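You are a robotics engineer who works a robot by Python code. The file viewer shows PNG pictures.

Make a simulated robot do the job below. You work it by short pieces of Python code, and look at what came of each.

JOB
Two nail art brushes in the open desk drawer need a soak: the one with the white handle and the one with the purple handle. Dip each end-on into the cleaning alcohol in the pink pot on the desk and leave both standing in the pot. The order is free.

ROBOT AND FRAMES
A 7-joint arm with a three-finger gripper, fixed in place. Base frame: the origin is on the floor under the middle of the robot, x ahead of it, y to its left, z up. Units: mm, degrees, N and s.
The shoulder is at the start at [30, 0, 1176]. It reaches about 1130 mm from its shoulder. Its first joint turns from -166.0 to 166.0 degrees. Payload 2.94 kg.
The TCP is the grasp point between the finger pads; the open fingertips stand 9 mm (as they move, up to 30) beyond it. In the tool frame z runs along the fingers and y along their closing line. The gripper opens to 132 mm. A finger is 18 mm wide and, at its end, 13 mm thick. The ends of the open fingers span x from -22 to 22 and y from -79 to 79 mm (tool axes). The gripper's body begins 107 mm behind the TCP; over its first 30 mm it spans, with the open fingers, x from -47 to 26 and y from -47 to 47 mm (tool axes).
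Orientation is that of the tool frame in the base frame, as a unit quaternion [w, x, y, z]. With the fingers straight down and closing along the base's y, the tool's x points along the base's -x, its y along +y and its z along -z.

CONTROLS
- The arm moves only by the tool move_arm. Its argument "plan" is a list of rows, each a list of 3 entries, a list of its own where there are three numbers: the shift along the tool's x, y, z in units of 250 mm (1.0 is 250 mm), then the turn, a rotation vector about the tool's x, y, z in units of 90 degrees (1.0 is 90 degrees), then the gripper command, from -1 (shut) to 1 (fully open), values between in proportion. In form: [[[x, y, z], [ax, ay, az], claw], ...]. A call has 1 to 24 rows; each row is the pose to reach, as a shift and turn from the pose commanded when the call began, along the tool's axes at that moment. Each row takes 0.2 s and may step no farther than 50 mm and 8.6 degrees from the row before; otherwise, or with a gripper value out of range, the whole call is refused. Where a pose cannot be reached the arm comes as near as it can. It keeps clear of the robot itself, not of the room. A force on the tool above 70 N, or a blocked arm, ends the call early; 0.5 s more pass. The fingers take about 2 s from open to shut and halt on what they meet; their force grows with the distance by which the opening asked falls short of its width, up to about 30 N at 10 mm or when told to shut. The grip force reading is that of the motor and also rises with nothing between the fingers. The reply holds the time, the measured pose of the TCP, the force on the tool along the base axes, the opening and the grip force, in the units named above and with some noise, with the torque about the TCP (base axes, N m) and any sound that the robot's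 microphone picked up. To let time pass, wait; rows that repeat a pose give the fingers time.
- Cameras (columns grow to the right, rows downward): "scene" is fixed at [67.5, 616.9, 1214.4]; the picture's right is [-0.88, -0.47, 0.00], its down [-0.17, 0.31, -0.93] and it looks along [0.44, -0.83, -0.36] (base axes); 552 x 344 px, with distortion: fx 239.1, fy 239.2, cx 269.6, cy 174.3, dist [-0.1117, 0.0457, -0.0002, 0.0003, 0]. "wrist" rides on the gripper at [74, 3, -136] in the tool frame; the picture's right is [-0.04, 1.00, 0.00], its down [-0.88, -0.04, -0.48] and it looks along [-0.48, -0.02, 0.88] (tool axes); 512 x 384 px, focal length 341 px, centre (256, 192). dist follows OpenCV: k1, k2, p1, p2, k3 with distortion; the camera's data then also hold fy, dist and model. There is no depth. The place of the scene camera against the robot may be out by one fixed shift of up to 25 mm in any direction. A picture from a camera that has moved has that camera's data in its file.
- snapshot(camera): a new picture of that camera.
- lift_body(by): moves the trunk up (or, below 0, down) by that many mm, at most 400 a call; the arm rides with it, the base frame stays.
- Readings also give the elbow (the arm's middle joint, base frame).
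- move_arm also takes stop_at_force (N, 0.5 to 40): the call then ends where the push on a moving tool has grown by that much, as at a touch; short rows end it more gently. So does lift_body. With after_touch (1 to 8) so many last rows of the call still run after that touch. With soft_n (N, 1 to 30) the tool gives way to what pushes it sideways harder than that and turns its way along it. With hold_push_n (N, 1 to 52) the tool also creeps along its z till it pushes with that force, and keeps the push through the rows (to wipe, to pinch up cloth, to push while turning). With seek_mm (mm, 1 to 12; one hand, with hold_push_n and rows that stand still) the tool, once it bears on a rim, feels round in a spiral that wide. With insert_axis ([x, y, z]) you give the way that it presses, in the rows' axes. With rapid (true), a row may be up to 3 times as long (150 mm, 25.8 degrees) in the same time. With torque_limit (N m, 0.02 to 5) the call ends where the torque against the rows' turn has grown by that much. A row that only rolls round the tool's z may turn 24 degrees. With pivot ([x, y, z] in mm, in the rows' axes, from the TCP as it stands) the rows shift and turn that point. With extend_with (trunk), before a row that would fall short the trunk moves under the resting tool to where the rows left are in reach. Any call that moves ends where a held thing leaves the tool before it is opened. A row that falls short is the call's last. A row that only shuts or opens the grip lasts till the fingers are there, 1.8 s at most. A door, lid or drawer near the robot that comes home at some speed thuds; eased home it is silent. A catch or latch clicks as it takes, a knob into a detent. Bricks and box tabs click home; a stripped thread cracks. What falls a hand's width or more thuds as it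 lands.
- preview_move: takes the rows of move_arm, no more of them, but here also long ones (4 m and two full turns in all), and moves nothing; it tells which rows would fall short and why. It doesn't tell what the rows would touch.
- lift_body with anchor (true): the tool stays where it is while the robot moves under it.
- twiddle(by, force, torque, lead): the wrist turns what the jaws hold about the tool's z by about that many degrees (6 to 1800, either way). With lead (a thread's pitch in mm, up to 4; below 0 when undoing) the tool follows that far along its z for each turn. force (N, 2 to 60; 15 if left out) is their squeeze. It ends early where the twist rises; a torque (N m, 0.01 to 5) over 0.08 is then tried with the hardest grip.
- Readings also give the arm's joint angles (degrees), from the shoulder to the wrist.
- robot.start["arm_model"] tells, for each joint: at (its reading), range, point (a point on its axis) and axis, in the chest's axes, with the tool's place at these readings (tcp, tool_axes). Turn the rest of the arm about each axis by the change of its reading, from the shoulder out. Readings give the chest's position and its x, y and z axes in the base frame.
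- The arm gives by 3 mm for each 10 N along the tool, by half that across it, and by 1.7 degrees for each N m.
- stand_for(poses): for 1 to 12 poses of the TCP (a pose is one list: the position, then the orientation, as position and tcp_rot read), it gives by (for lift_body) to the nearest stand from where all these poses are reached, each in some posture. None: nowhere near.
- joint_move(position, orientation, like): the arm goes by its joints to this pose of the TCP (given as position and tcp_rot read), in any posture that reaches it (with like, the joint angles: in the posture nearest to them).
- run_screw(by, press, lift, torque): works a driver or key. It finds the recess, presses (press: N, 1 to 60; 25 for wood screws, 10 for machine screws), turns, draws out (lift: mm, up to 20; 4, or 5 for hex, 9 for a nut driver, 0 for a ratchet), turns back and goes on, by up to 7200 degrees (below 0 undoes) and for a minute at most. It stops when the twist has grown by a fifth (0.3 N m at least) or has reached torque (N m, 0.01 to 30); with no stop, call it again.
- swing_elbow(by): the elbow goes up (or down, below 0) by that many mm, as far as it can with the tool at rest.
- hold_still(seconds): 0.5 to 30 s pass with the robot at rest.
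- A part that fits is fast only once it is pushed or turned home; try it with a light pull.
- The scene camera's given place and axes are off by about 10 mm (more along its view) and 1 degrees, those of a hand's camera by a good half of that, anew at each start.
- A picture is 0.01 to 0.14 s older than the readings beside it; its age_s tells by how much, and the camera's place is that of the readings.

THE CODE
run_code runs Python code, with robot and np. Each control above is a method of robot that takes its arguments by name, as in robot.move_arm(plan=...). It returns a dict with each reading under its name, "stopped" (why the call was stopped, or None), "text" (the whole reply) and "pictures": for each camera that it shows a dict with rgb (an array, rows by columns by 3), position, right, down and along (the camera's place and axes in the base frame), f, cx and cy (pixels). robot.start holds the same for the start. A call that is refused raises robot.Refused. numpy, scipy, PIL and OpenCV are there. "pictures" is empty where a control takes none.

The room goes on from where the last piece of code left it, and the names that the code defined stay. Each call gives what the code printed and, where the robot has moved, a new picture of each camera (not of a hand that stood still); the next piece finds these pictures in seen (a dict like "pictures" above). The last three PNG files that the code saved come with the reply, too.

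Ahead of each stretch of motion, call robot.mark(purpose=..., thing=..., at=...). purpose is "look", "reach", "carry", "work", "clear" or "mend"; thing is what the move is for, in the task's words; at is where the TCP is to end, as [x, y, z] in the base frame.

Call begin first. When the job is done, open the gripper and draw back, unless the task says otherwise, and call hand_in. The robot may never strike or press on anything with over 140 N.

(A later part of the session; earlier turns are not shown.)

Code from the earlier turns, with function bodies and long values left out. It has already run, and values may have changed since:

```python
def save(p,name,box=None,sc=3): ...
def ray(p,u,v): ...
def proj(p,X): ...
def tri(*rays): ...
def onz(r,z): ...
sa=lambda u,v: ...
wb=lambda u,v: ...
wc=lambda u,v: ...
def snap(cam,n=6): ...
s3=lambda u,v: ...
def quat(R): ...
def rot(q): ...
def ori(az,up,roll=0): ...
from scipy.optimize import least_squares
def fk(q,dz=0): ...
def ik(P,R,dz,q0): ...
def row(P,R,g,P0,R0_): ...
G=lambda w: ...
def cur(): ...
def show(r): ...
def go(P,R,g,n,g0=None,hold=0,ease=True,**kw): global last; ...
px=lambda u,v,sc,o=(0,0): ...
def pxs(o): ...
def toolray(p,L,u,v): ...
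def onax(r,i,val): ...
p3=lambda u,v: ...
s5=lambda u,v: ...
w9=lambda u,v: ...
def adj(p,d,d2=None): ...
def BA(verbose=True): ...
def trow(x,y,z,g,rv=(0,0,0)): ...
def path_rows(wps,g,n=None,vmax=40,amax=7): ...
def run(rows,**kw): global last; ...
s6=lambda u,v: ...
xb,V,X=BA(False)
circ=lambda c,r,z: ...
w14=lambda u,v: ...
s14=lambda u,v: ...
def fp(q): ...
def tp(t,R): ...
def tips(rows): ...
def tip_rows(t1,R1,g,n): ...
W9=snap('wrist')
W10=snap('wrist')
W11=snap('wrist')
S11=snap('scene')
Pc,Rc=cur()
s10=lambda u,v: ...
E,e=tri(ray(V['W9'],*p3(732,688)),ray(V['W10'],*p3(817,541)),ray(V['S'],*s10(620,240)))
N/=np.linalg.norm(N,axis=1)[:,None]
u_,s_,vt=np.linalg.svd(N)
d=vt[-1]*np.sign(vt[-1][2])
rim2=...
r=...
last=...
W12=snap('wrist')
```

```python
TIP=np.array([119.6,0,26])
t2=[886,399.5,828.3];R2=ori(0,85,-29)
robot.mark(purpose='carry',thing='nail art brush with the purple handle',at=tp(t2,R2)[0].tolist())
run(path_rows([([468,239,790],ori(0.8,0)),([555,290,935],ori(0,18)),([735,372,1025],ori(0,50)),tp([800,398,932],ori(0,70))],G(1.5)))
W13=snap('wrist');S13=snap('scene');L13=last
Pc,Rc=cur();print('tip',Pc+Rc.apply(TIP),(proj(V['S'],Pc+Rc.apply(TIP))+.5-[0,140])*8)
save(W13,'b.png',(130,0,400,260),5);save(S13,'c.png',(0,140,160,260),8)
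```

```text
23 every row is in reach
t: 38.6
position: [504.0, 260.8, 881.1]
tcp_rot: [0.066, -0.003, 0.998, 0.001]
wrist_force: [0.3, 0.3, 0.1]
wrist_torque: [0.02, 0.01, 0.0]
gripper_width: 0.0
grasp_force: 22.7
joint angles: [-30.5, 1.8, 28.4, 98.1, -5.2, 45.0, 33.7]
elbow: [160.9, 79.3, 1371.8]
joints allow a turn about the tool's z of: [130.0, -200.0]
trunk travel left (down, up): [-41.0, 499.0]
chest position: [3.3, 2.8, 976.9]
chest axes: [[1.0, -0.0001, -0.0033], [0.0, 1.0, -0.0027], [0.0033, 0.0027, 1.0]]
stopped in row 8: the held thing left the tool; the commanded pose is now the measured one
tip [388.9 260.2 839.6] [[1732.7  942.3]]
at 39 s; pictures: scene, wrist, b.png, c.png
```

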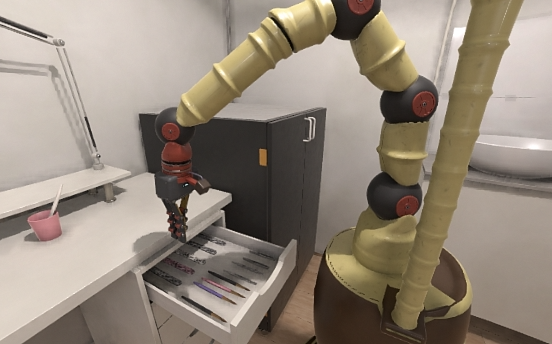

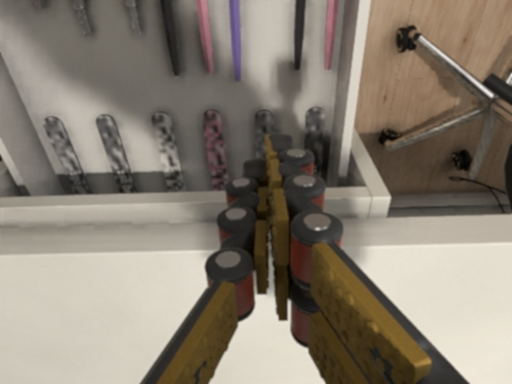

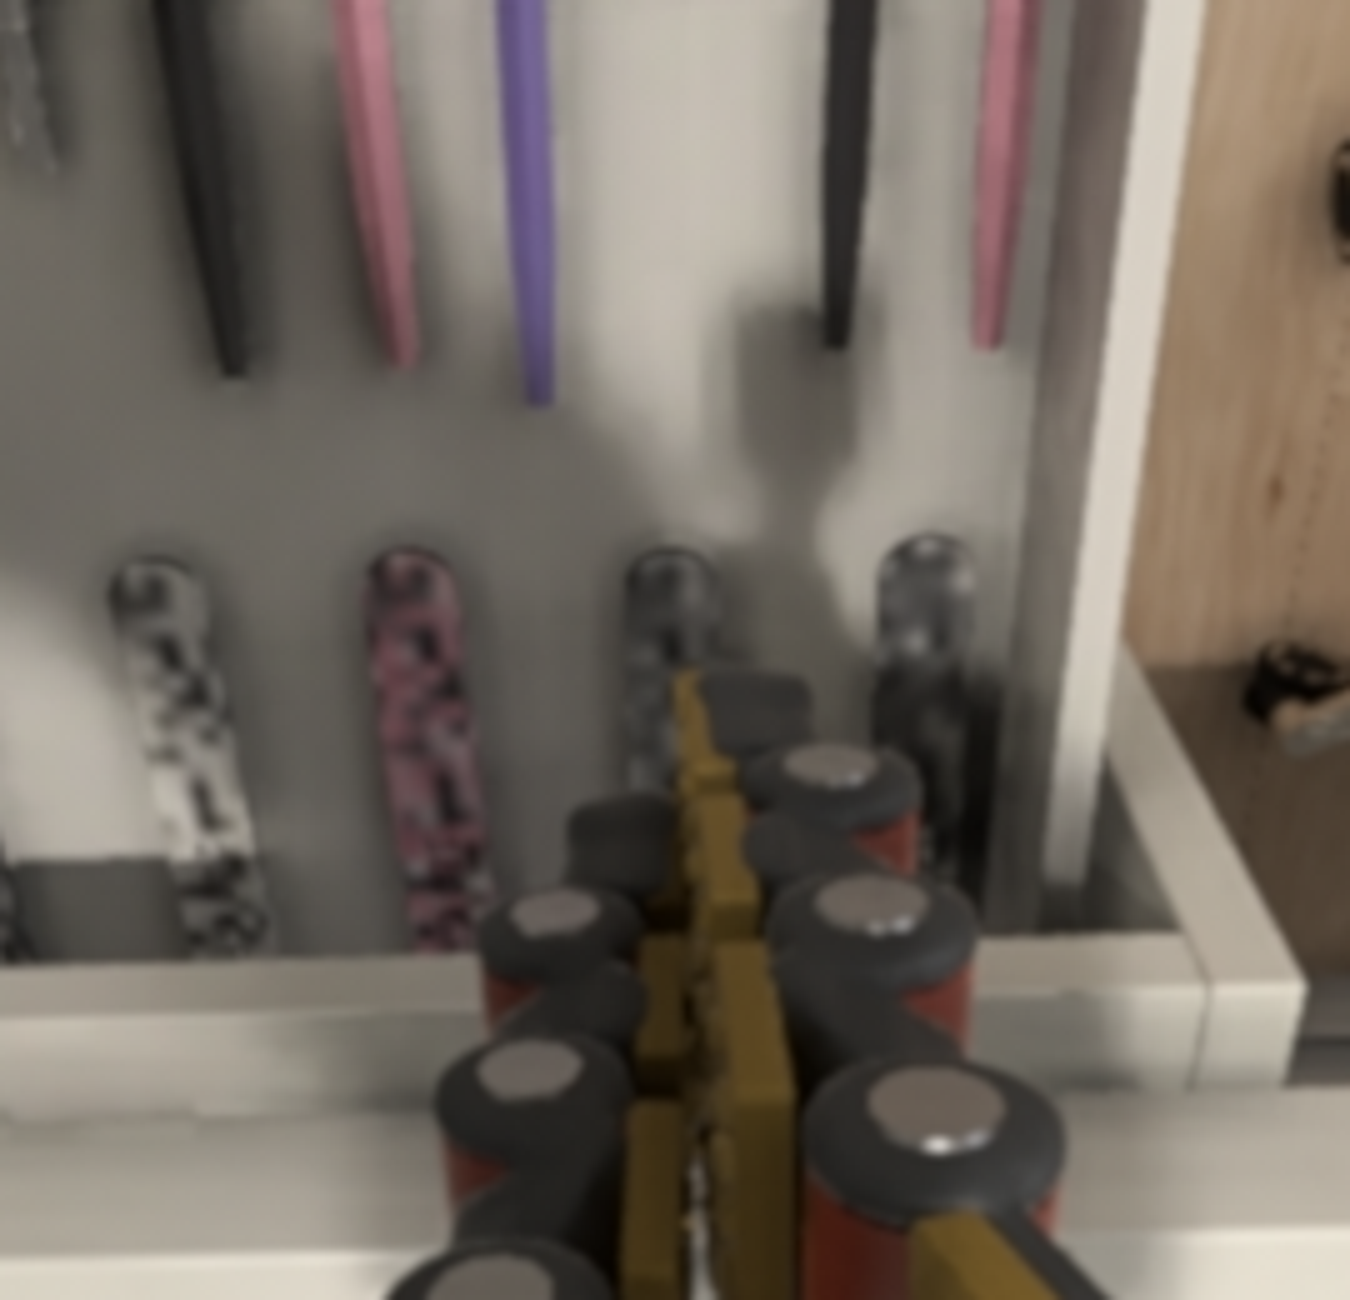

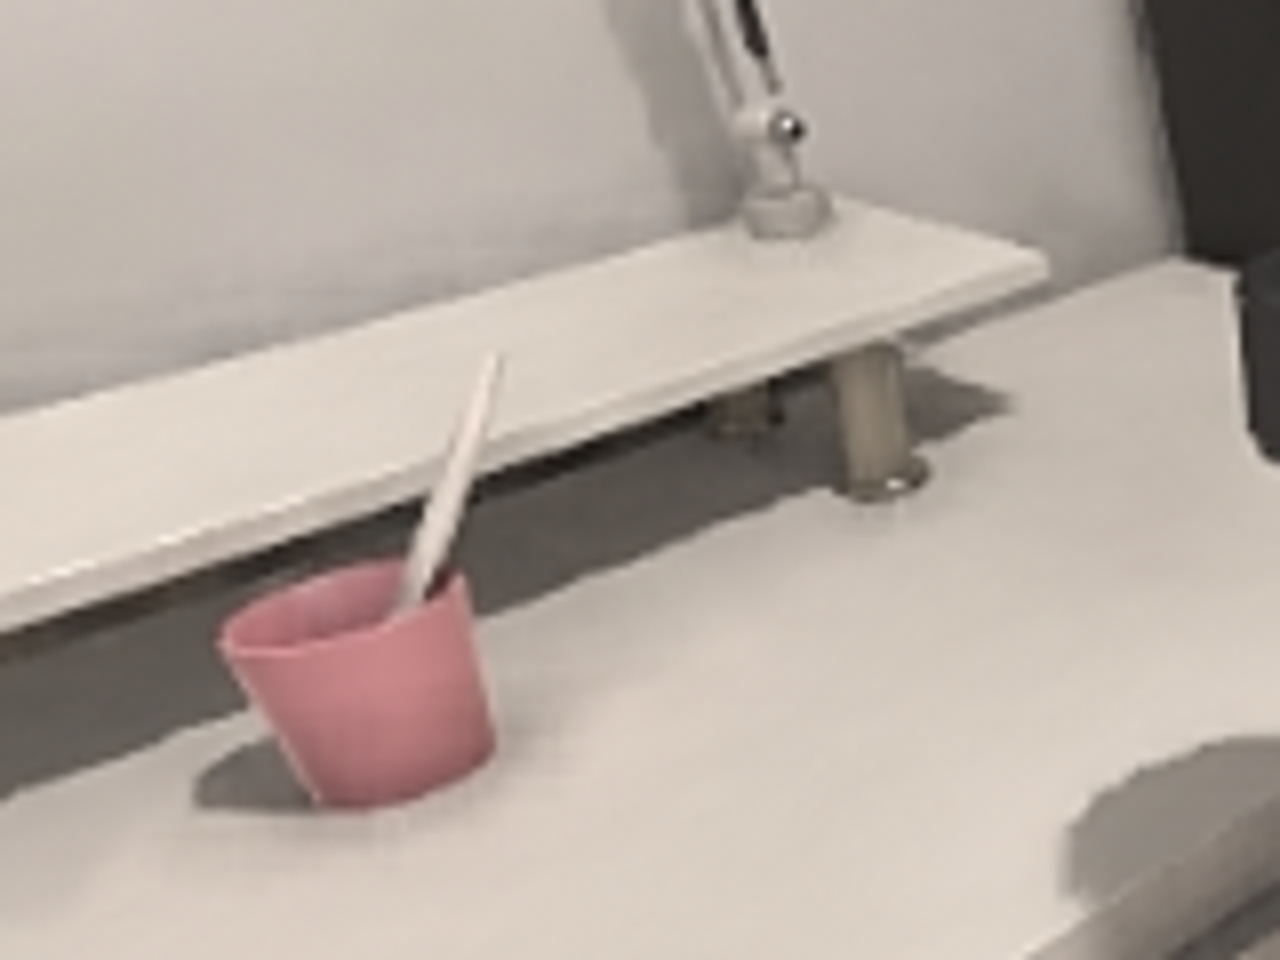

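```python
V['W13']=adj(W13,xb[:6]);w5=lambda u,v:px(u,v,5,(130,0))
e=onz(ray(V['W13'],*w5(540,406)),676.5);m=onz(ray(V['W13'],*w5(523,5)),676.5);pe=onz(ray(V['W13'],*w5(404,370)),676.5);be=onz(ray(V['W13'],*w5(235,378)),676.5)
print(e,m,'pink end',pe,X['pink end'],'black end',be,X['black end'])
d=(e-m)/np.linalg.norm(e-m);yaw=np.degrees(np.arctan2(d[1],d[0]));g=e-41*d;print(yaw,g)
assert abs(yaw)<6 and abs(g[1]-238)<5
robot.mark(purpose='mend',thing='nail art brush with the purple handle',at=[float(g[0]),float(g[1]),702])
run(path_rows([([g[0]+4,g[1]+2,790],ori(yaw,0)),([g[0],g[1],726],ori(yaw,0))],G(15)))
W14=snap('wrist');L14=last;V['W14']=adj(W14,xb[:6])
save(W14,'b.png',(130,0,400,260),5)
```

```text
[515.4 234.8 676.5] [447.9 236.5 676.5] pink end [507.7 209.4 676.5] [506.1 210.7 678.7] black end [508.1 177.1 676.5] [507.1 178.7 678.3]
-1.4716510944619348 [474.4 235.8 676.5]
9 every row is in reach
t: 40.7
position: [475.8, 236.7, 726.4]
tcp_rot: [0.001, 0.014, 1.0, 0.001]
wrist_force: [-0.4, -0.8, -0.2]
wrist_torque: [0.02, 0.02, -0.02]
gripper_width: 14.7
grasp_force: 0.1
joint angles: [-28.0, 11.0, 36.4, 98.9, 0.0, 33.4, 29.5]
elbow: [239.7, 110.8, 1316.5]
joints allow a turn about the tool's z of: [140.0, -200.0]
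trunk travel left (down, up): [-41.0, 499.0]
chest position: [3.8, 2.8, 976.9]
chest axes: [[1.0, 0.0, -0.0039], [0.0, 1.0, -0.0028], [0.0039, 0.0028, 1.0]]
at 41 s; pictures: scene, wrist, b.png
```

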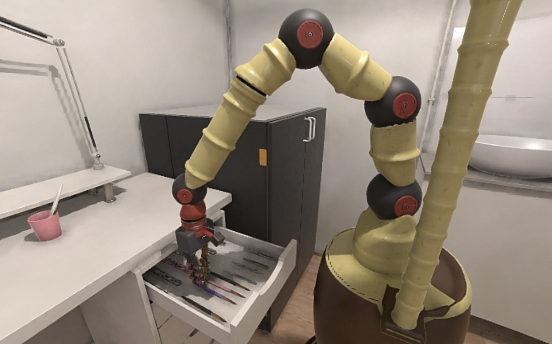

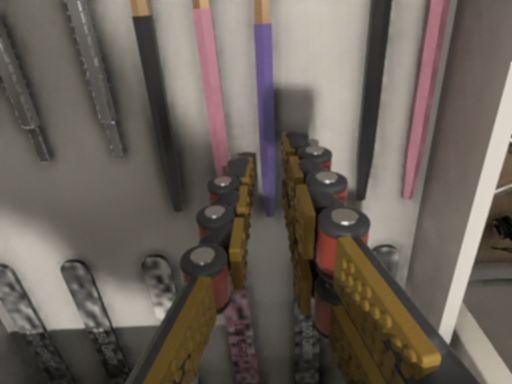

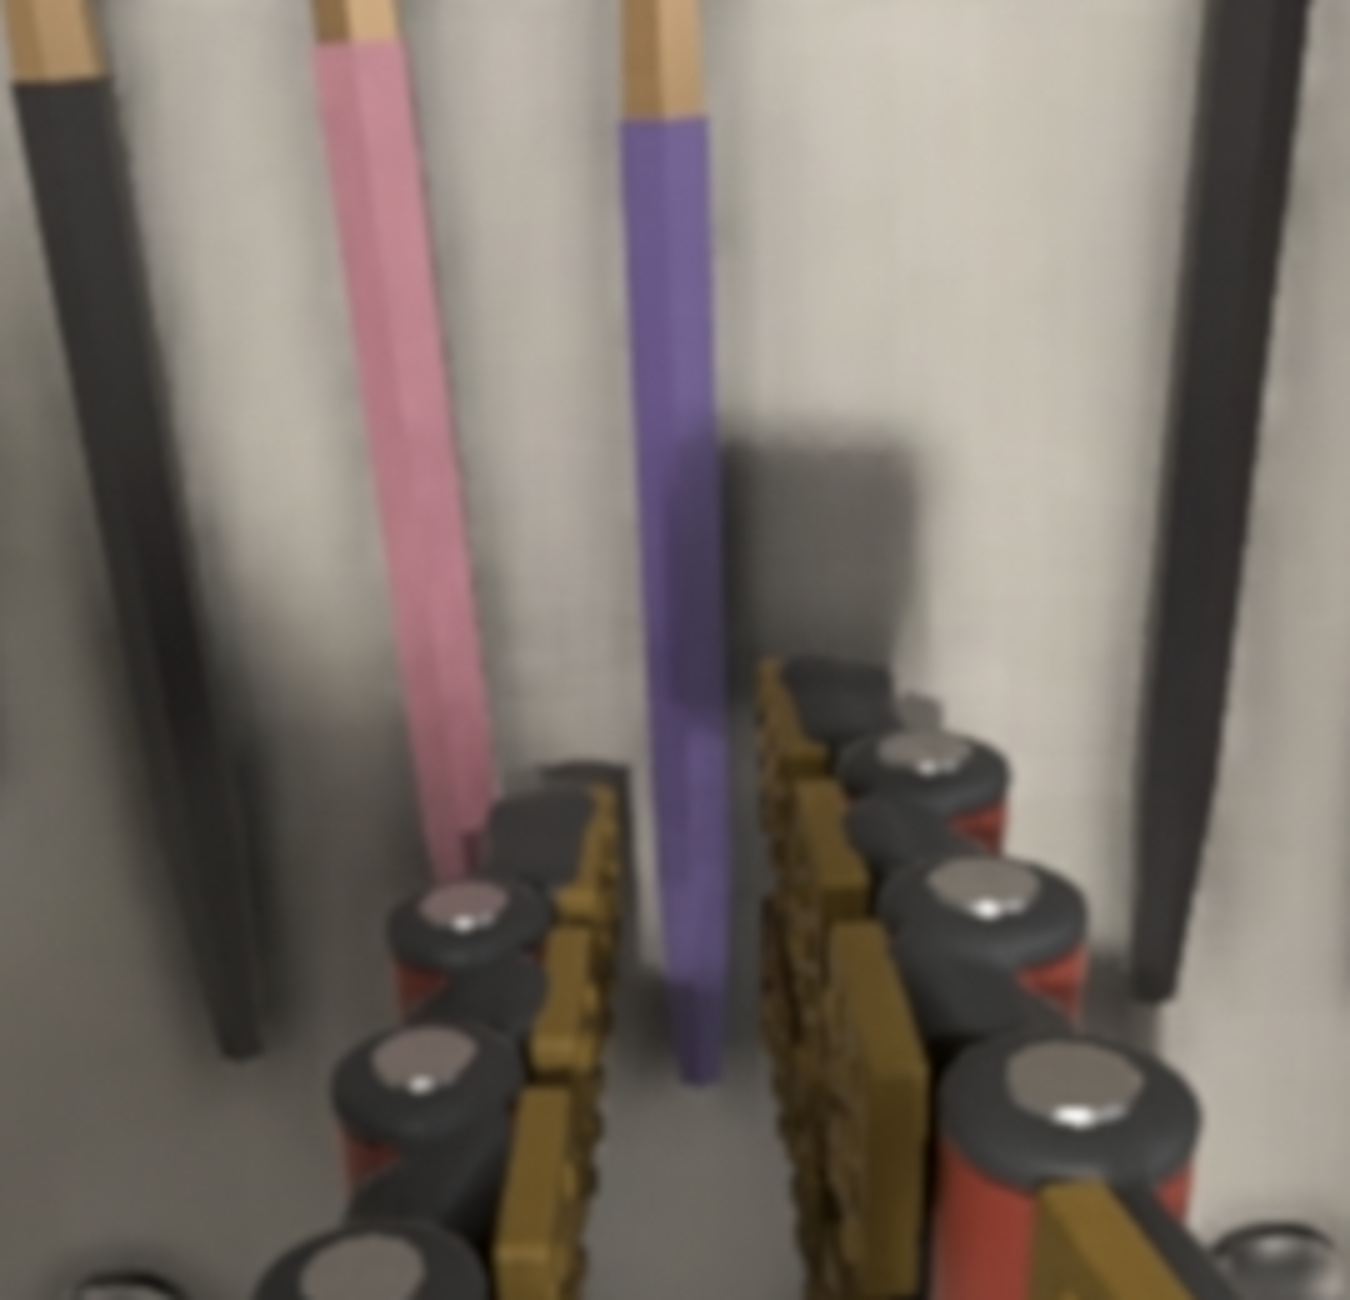

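```python
Pc,Rc=cur()
for n,uv in {'purple L':(650,740),'purple R':(727,740),'pink R':(492,740),'ferr':(664,120),'end':(700,1085)}.items():
    p=onz(ray(V['W14'],*w5(*uv)),676.5);print(n,p,Rc.inv().apply(p-Pc))
last=robot.move_arm(plan=[trow(min(1.5,z/8),0,z,G(15)) for z in(4,9,14,18,21,22.5,23.3,24,24.7,25.4,26.1,26.8,27.5,28.2)],stop_at_force=4);show(last)
W15=snap('wrist');L15=last
save(W15,'b.png',(130,0,400,260),5)
```

```text
purple L [468.  232.3 676.5] [ 7.7 -4.7 49.9]
purple R [468.6 241.1 676.5] [ 7.4  4.1 49.9]
pink R [466.9 214.2 676.5] [  8.4 -22.9  49.8]
ferr [404.5 237.6 676.5] [71.4 -1.2 49.8]
end [515.2 235.8 676.5] [-39.3   0.1  50. ]
t: 43.4
position: [472.6, 236.8, 702.5]
tcp_rot: [0.001, 0.014, 1.0, 0.001]
wrist_force: [-0.3, -0.4, 0.2]
wrist_torque: [0.0, 0.01, 0.02]
gripper_width: 14.7
grasp_force: 0.0
joint angles: [-28.0, 12.7, 37.7, 98.5, 0.0, 30.7, 29.6]
elbow: [249.8, 116.8, 1305.6]
joints allow a turn about the tool's z of: [140.0, -200.0]
trunk travel left (down, up): [-41.0, 499.0]
chest position: [3.8, 2.8, 976.9]
chest axes: [[1.0, 0.0, -0.0039], [0.0, 1.0, -0.0028], [0.0039, 0.0028, 1.0]]
stopped in row 11: the force on the tool changed by as much as was asked; the commanded pose now lies on the row's line, as far along as the tool got
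at 43 s; pictures: scene, wrist, b.png
```

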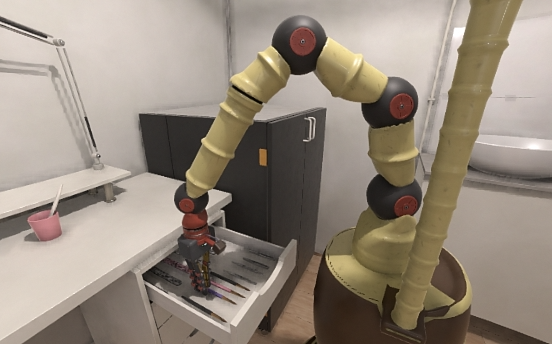

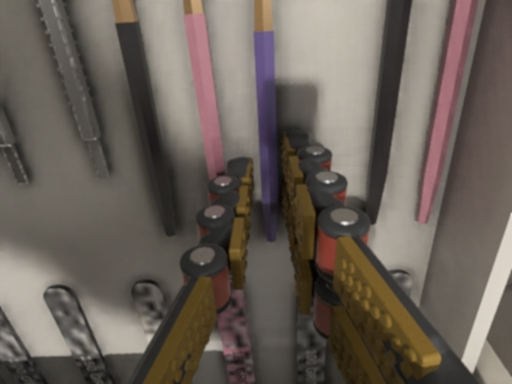

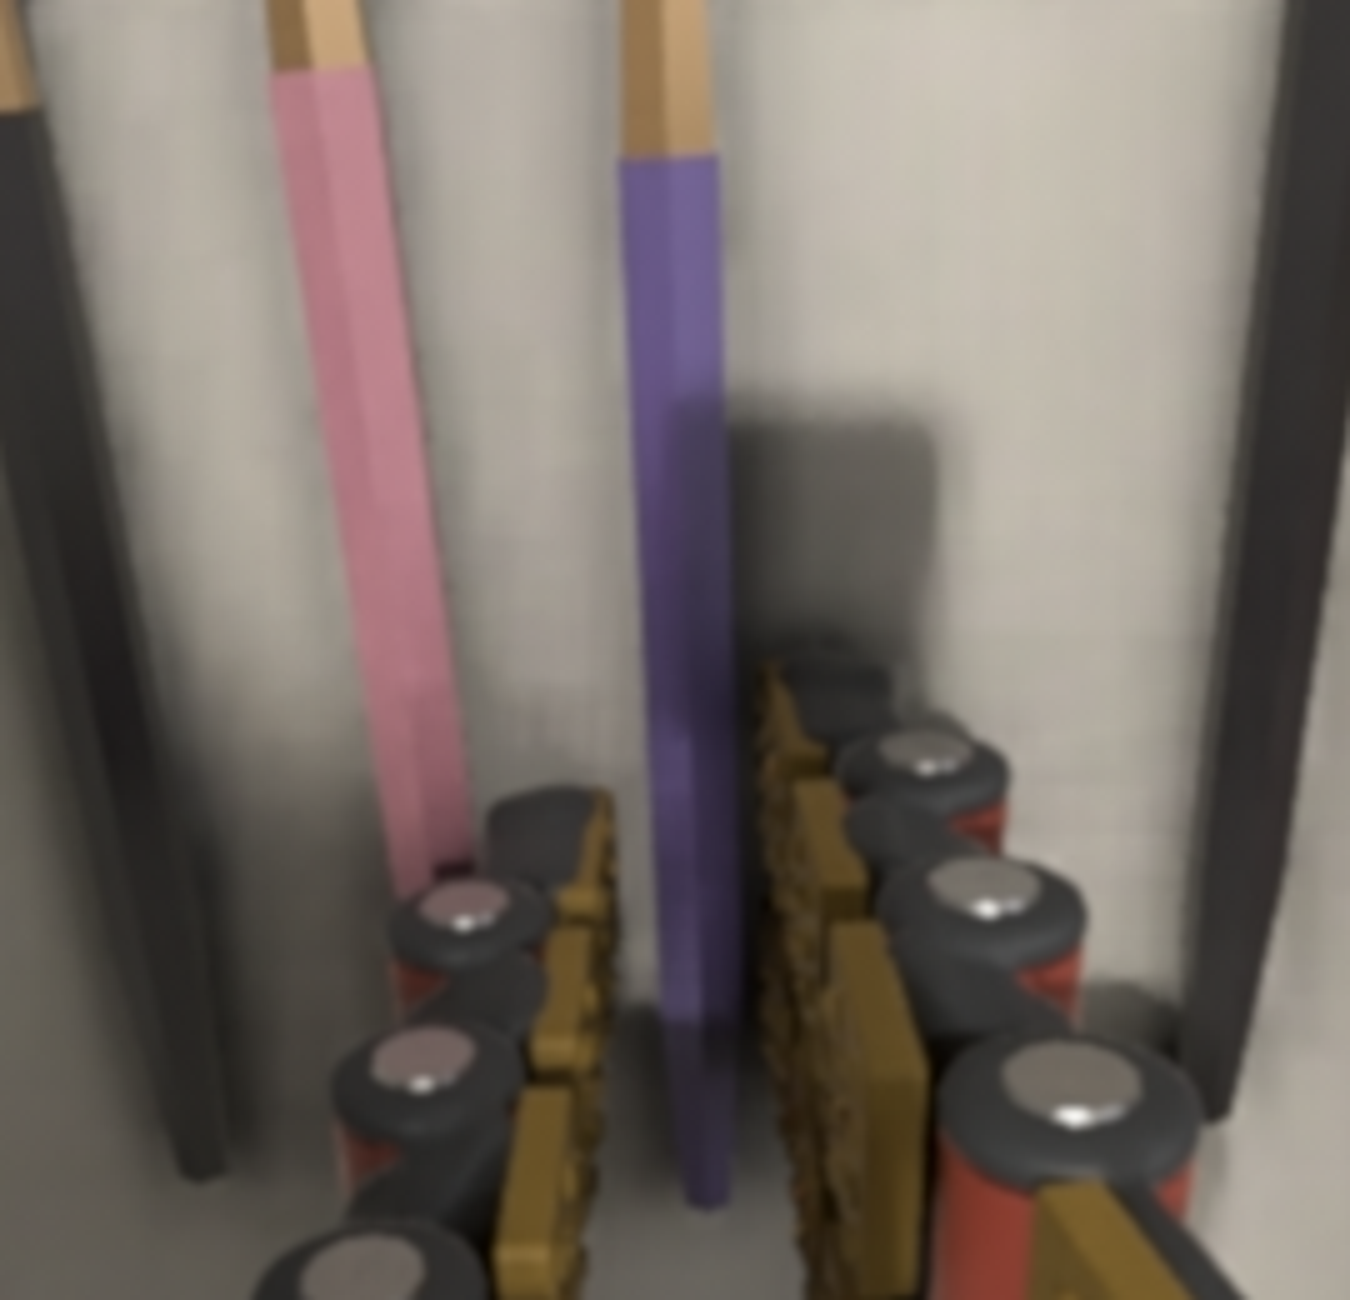

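```python
GP=G(4)
last=robot.move_arm(plan=[trow(0,0,1.0,G(15))]+[trow(0,0,z,GP) for z in (1.4,1.7,1.8,1.8,1.8)]);show(last)
W16=snap('wrist');L16=last
last=robot.move_arm(plan=[trow(0,0,-z,GP) for z in (1.5,4,8,14,22,30)]);show(last)
W17=snap('wrist');S17=snap('scene');L17=last
save(W16,'a.png',(130,0,400,260),5);save(W17,'b.png',(130,0,400,260),5);save(S17,'c.png',(140,220,280,344),8)
```

```text
t: 45.0
position: [472.4, 236.5, 702.2]
tcp_rot: [0.0, 0.014, 1.0, 0.0]
wrist_force: [0.1, -0.4, 2.7]
mean force: [-0.12, -0.08, 2.74]
wrist_torque: [-0.03, 0.04, 0.03]
gripper_width: 9.2
grasp_force: 13.7
joint angles: [-28.0, 12.9, 37.7, 98.3, 0.0, 30.8, 29.6]
elbow: [249.5, 115.7, 1306.1]
joints allow a turn about the tool's z of: [140.0, -200.0]
trunk travel left (down, up): [-41.0, 499.0]
chest position: [3.6, 2.7, 976.9]
chest axes: [[1.0, 0.0, -0.0037], [0.0, 1.0, -0.0027], [0.0037, 0.0027, 1.0]]
t: 46.6
position: [473.9, 235.3, 731.5]
tcp_rot: [0.001, 0.014, 1.0, 0.001]
wrist_force: [0.0, 0.6, -1.3]
wrist_torque: [-0.01, 0.0, 0.01]
gripper_width: 9.2
grasp_force: 13.3
joint angles: [-27.9, 10.3, 36.2, 99.3, -0.1, 33.8, 29.5]
elbow: [234.5, 105.5, 1323.1]
joints allow a turn about the tool's z of: [140.0, -200.0]
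trunk travel left (down, up): [-41.0, 499.0]
chest position: [3.6, 2.7, 976.9]
chest axes: [[1.0, 0.0, -0.0036], [0.0, 1.0, -0.0026], [0.0036, 0.0026, 1.0]]
at 47 s; pictures: scene, wrist, a.png, b.png, c.png
```

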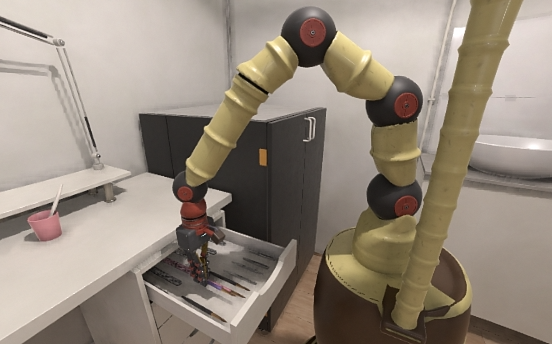

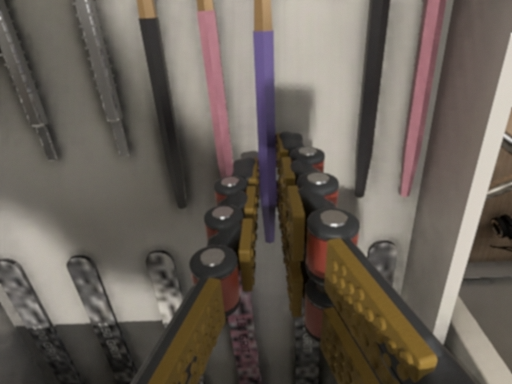

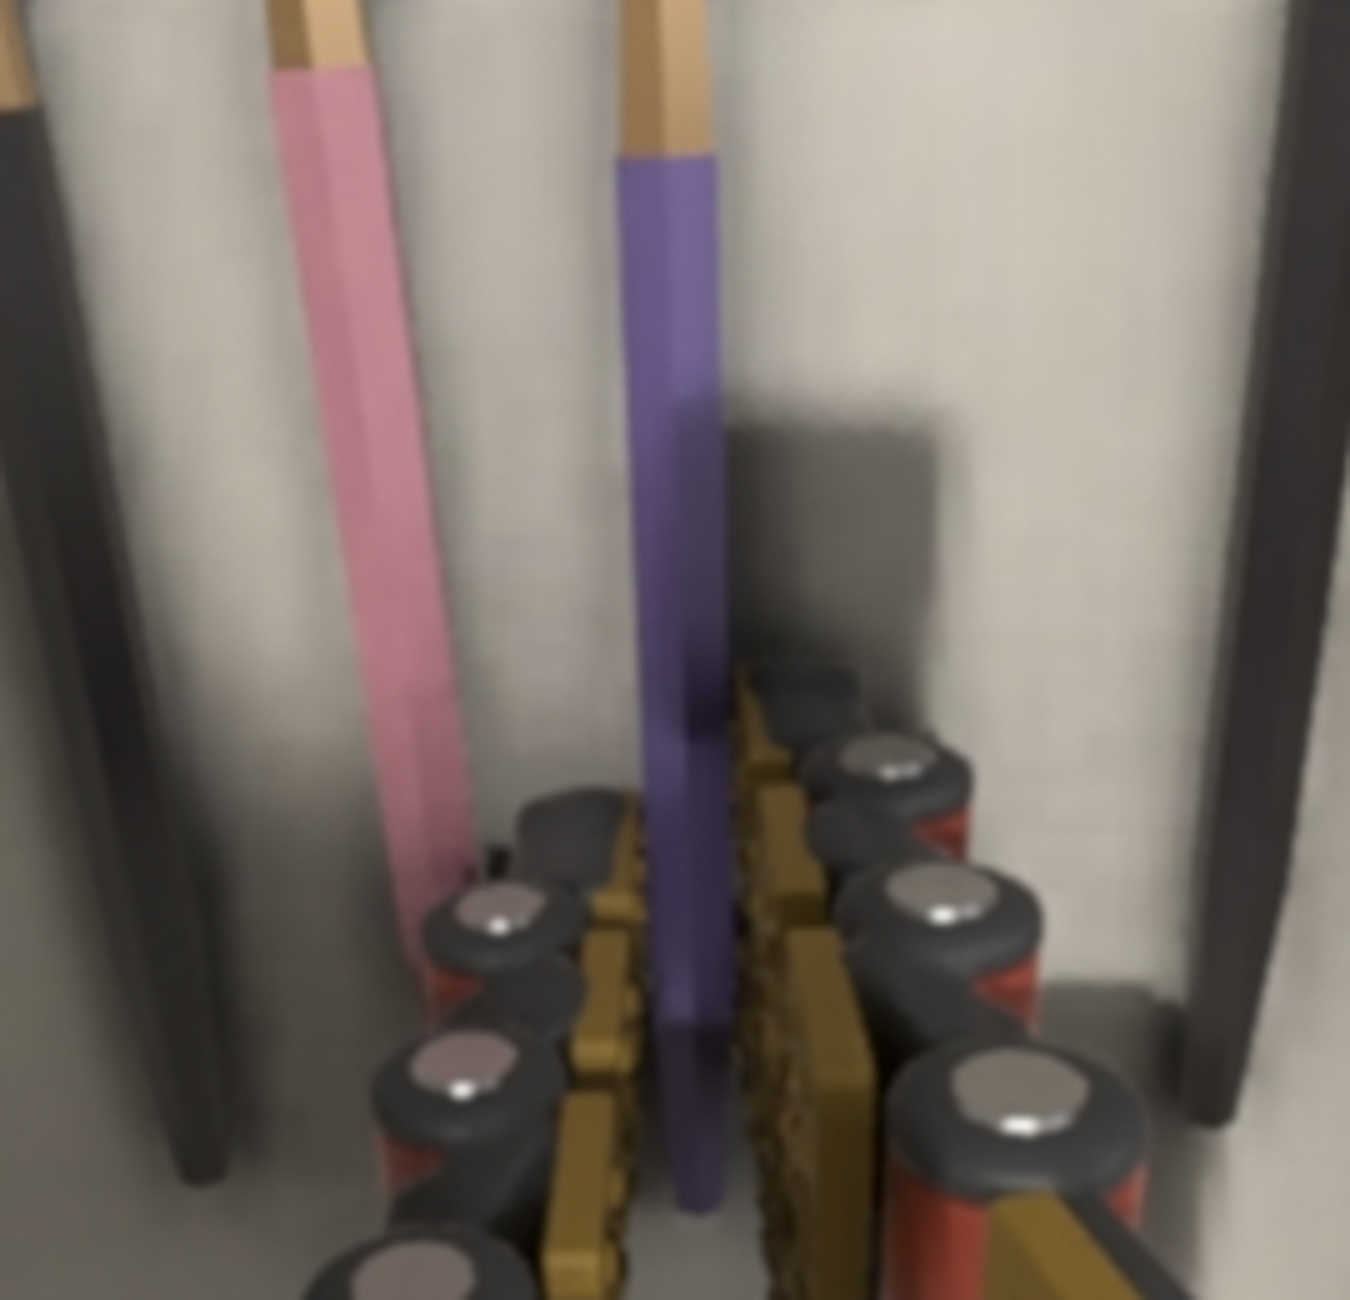

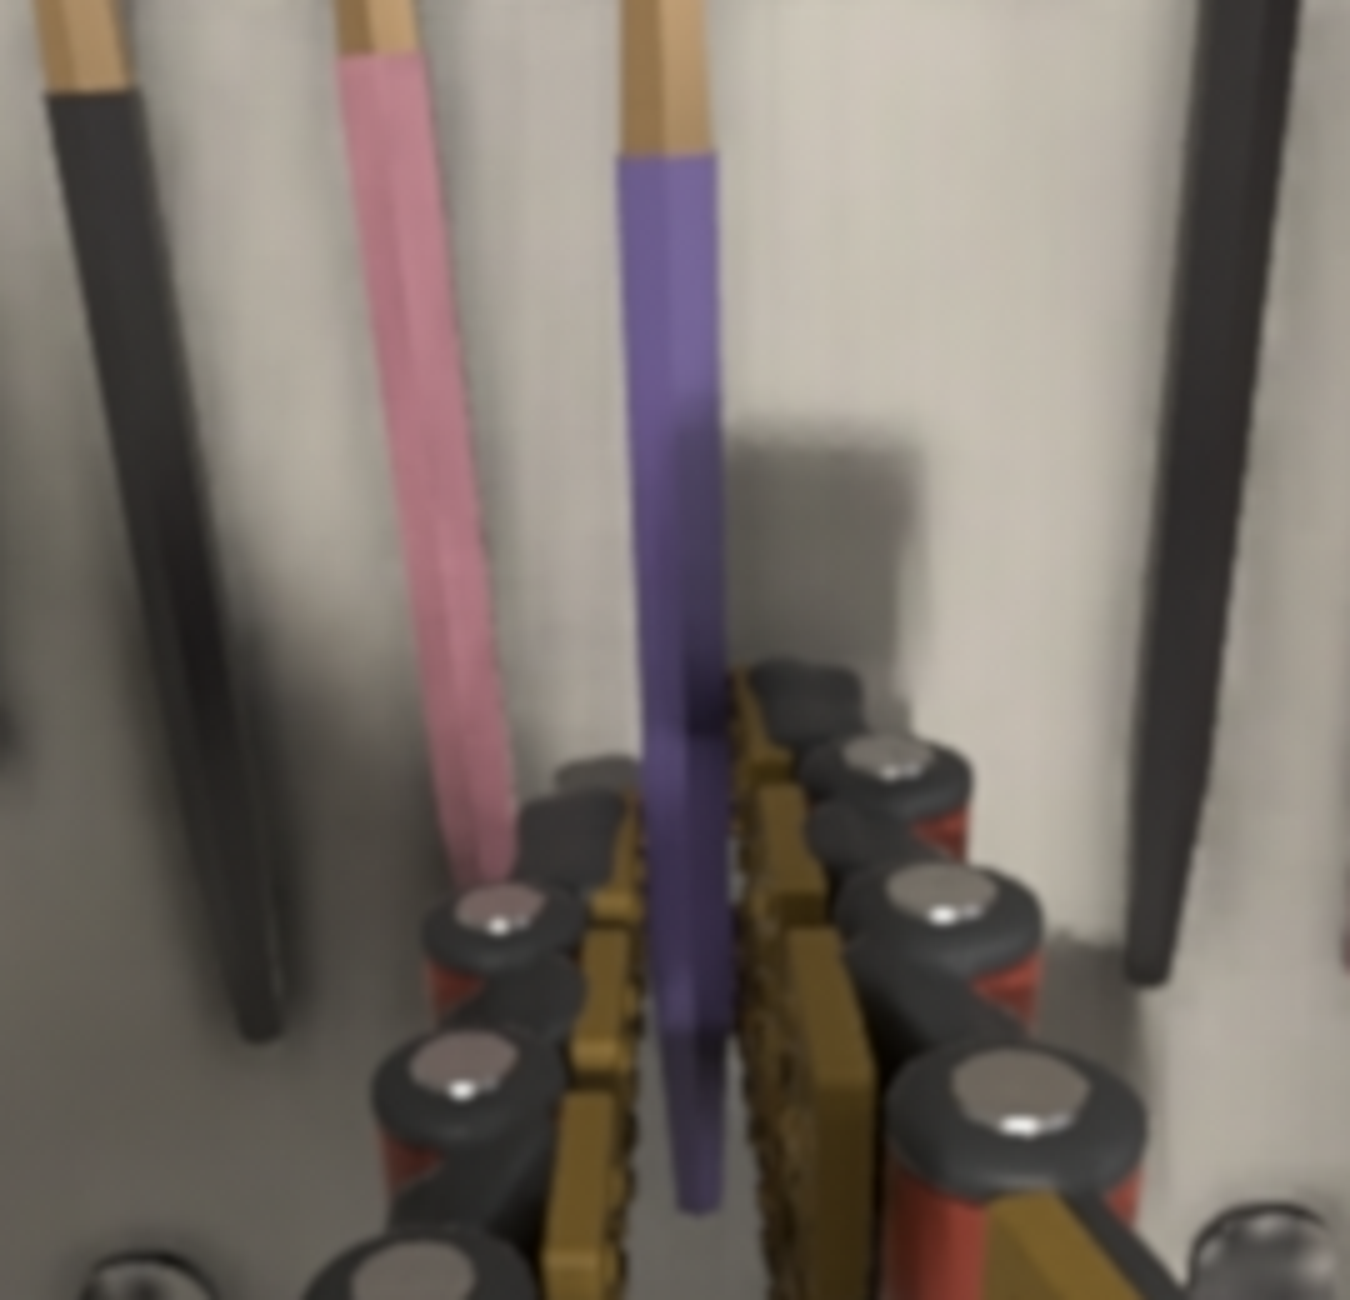

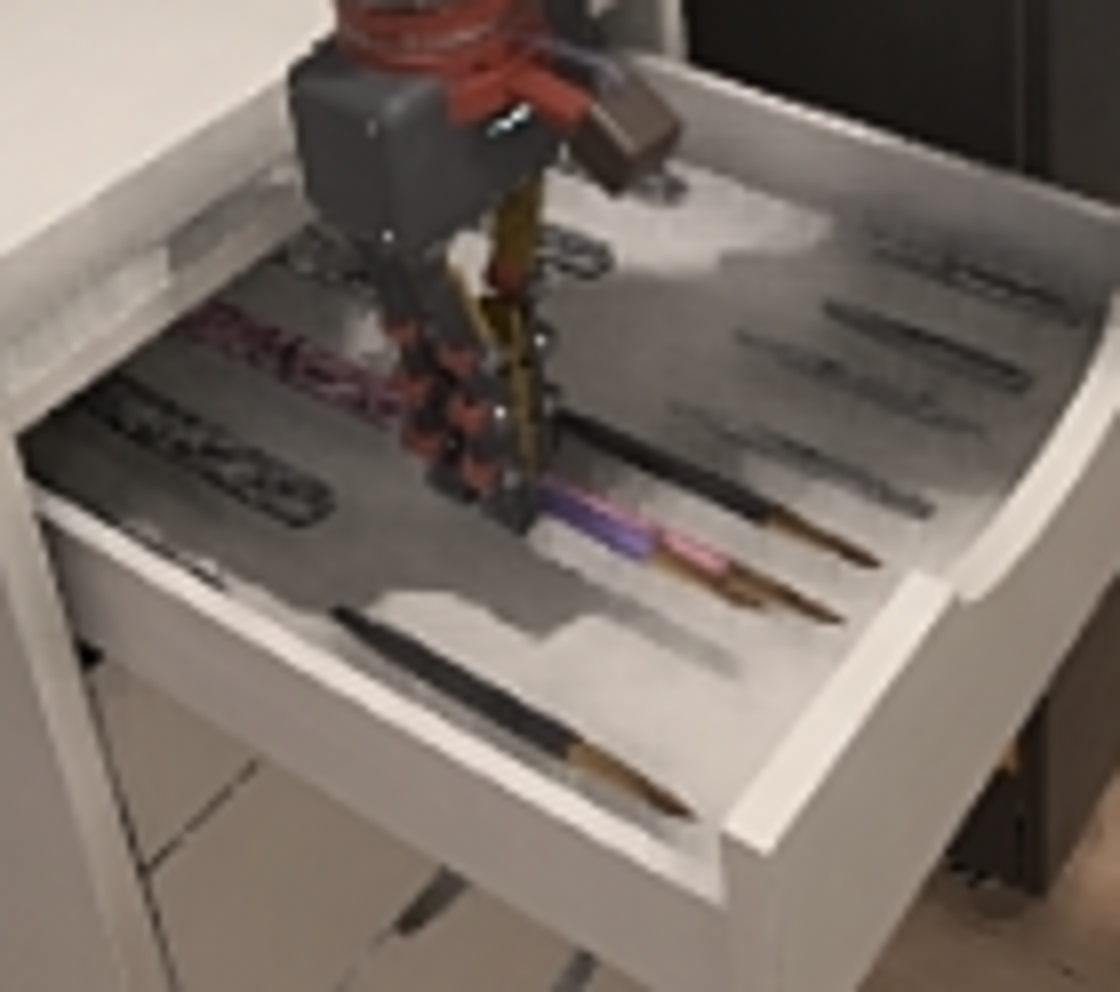

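```python
V['W17']=adj(W17,xb[:6]);print('ferrule in tool',onax(toolray(V['W17'],L17,*w5(667,155)),2,25.7))
TIP=np.array([117.3,0,25.7])
robot.mark(purpose='carry',thing='nail art brush with the purple handle',at=tp(t2,R2)[0].tolist())
run(path_rows([([482,239,805],ori(-1.4,1)),([560,290,935],ori(0,18)),([735,372,1022],ori(0,50))],GP,n=22))
W18=snap('wrist');S18=snap('scene');L18=last
Pc,Rc=cur();print('tip',Pc+Rc.apply(TIP),(proj(V['S'],Pc+Rc.apply(TIP))+.5-[0,140])*8)
save(W18,'b.png',(130,0,400,260),5);save(S18,'c.png',(0,140,160,260),8)
```

```text
ferrule in tool [67.8  0.3 25.7]
22 every row is in reach
t: 51.5
position: [734.0, 373.6, 1022.1]
tcp_rot: [0.42, -0.003, 0.907, 0.0]
wrist_force: [-0.4, 0.4, -0.1]
wrist_torque: [-0.04, -0.02, 0.05]
gripper_width: 9.2
grasp_force: 13.8
joint angles: [-36.7, 11.8, 29.9, 73.3, -54.5, 33.7, 74.8]
elbow: [211.9, 136.4, 1334.3]
joints allow a turn about the tool's z of: [110.0, -250.0]
trunk travel left (down, up): [-41.0, 499.0]
chest position: [3.4, 3.2, 975.8]
chest axes: [[1.0, 0.0, -0.0043], [0.0, 1.0, -0.0035], [0.0043, 0.0035, 1.0]]
tip [677.7 373.  916. ] [[770.  647.6]]
at 52 s; pictures: scene, wrist, b.png, c.png
```

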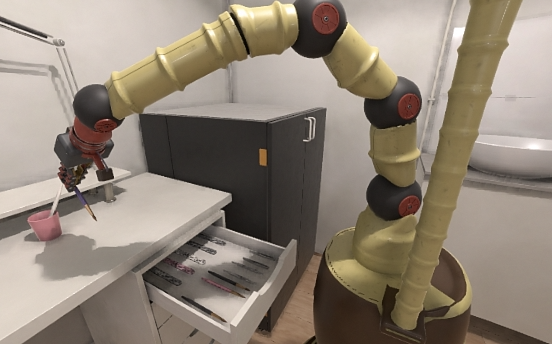

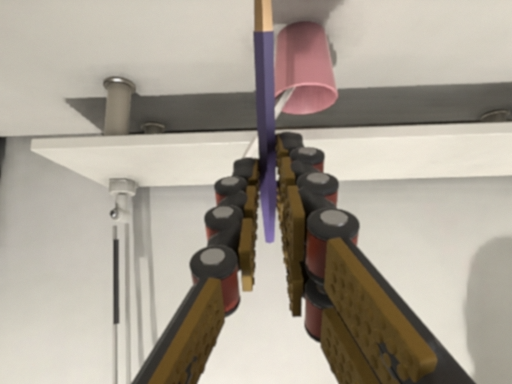

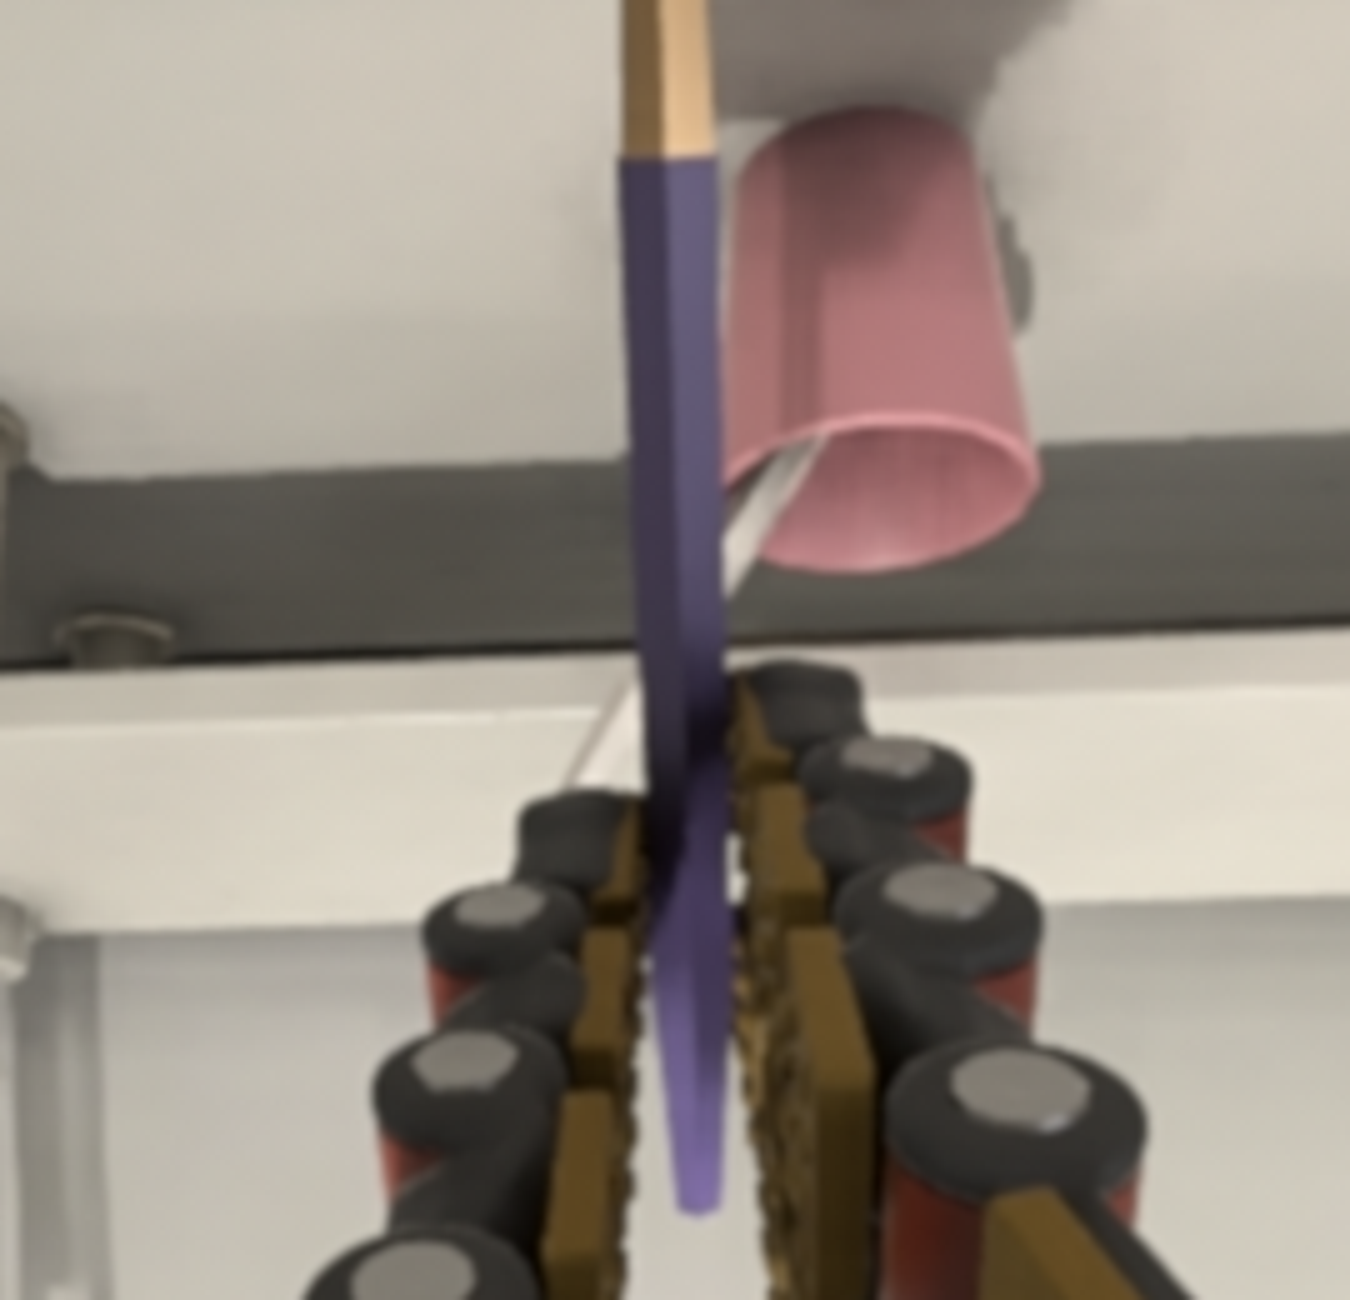

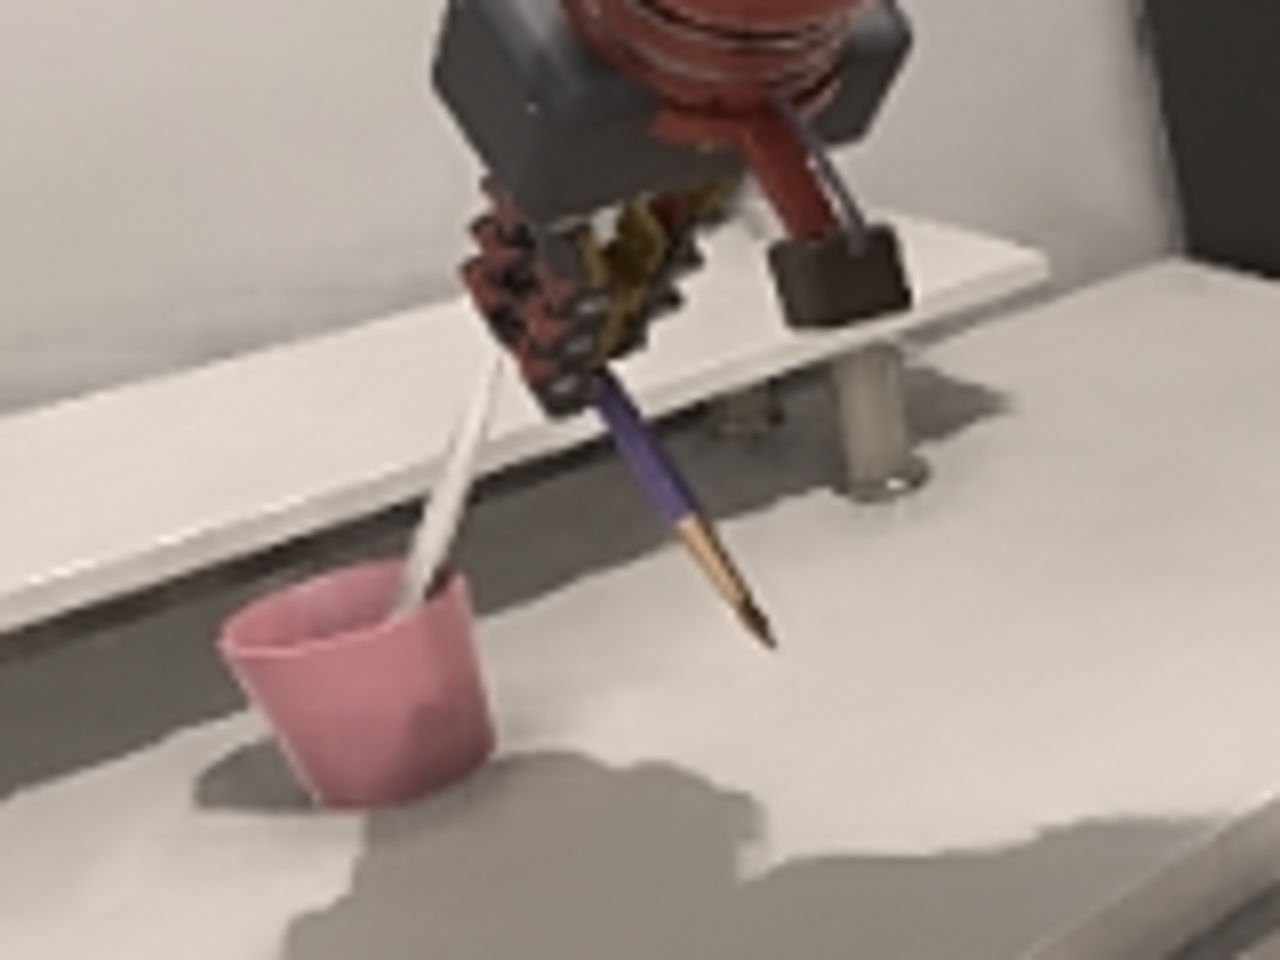

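```python
rows=path_rows([tp([795,400,932],ori(0,70)),tp([878,412,928],ori(0,83)),tp([886,413,892],ori(0,85)),tp([886,411,842],ori(0,85))],GP,n=20)
print(tips(rows)[-9:])
run(rows)
W19=snap('wrist');S19=snap('scene');L19=last
print('tip',cur()[0]+cur()[1].apply(TIP))
save(W19,'b.png',None,3);save(S19,'c.png',(0,140,160,260),8)
```

```text
[[846.8 407.8 930. ]
 [864.1 410.2 929.3]
 [879.4 412.2 926.7]
 [884.4 412.8 909.3]
 [886.  413.  890.3]
 [886.  412.6 871. ]
 [886.  412.  856.5]
 [886.  411.3 846.8]
 [886.  411.  842. ]]
20 every row is in reach
t: 56.0
position: [871.9, 409.8, 960.9]
tcp_rot: [0.678, 0.001, 0.735, -0.001]
wrist_force: [-0.1, -0.1, 0.4]
wrist_torque: [-0.02, -0.03, 0.04]
gripper_width: 9.2
grasp_force: 14.0
joint angles: [-35.5, 26.6, 54.5, 40.9, -122.2, 43.3, 134.1]
elbow: [293.3, 187.7, 1169.7]
joints allow a turn about the tool's z of: [50.0, -310.0]
trunk travel left (down, up): [-41.0, 499.0]
chest position: [5.4, 3.3, 976.0]
chest axes: [[1.0, 0.0, -0.0052], [0.0, 1.0, -0.0041], [0.0052, 0.0041, 1.0]]
tip [888.1 409.7 841.9]
at 56 s; pictures: scene, wrist, b.png, c.png
```

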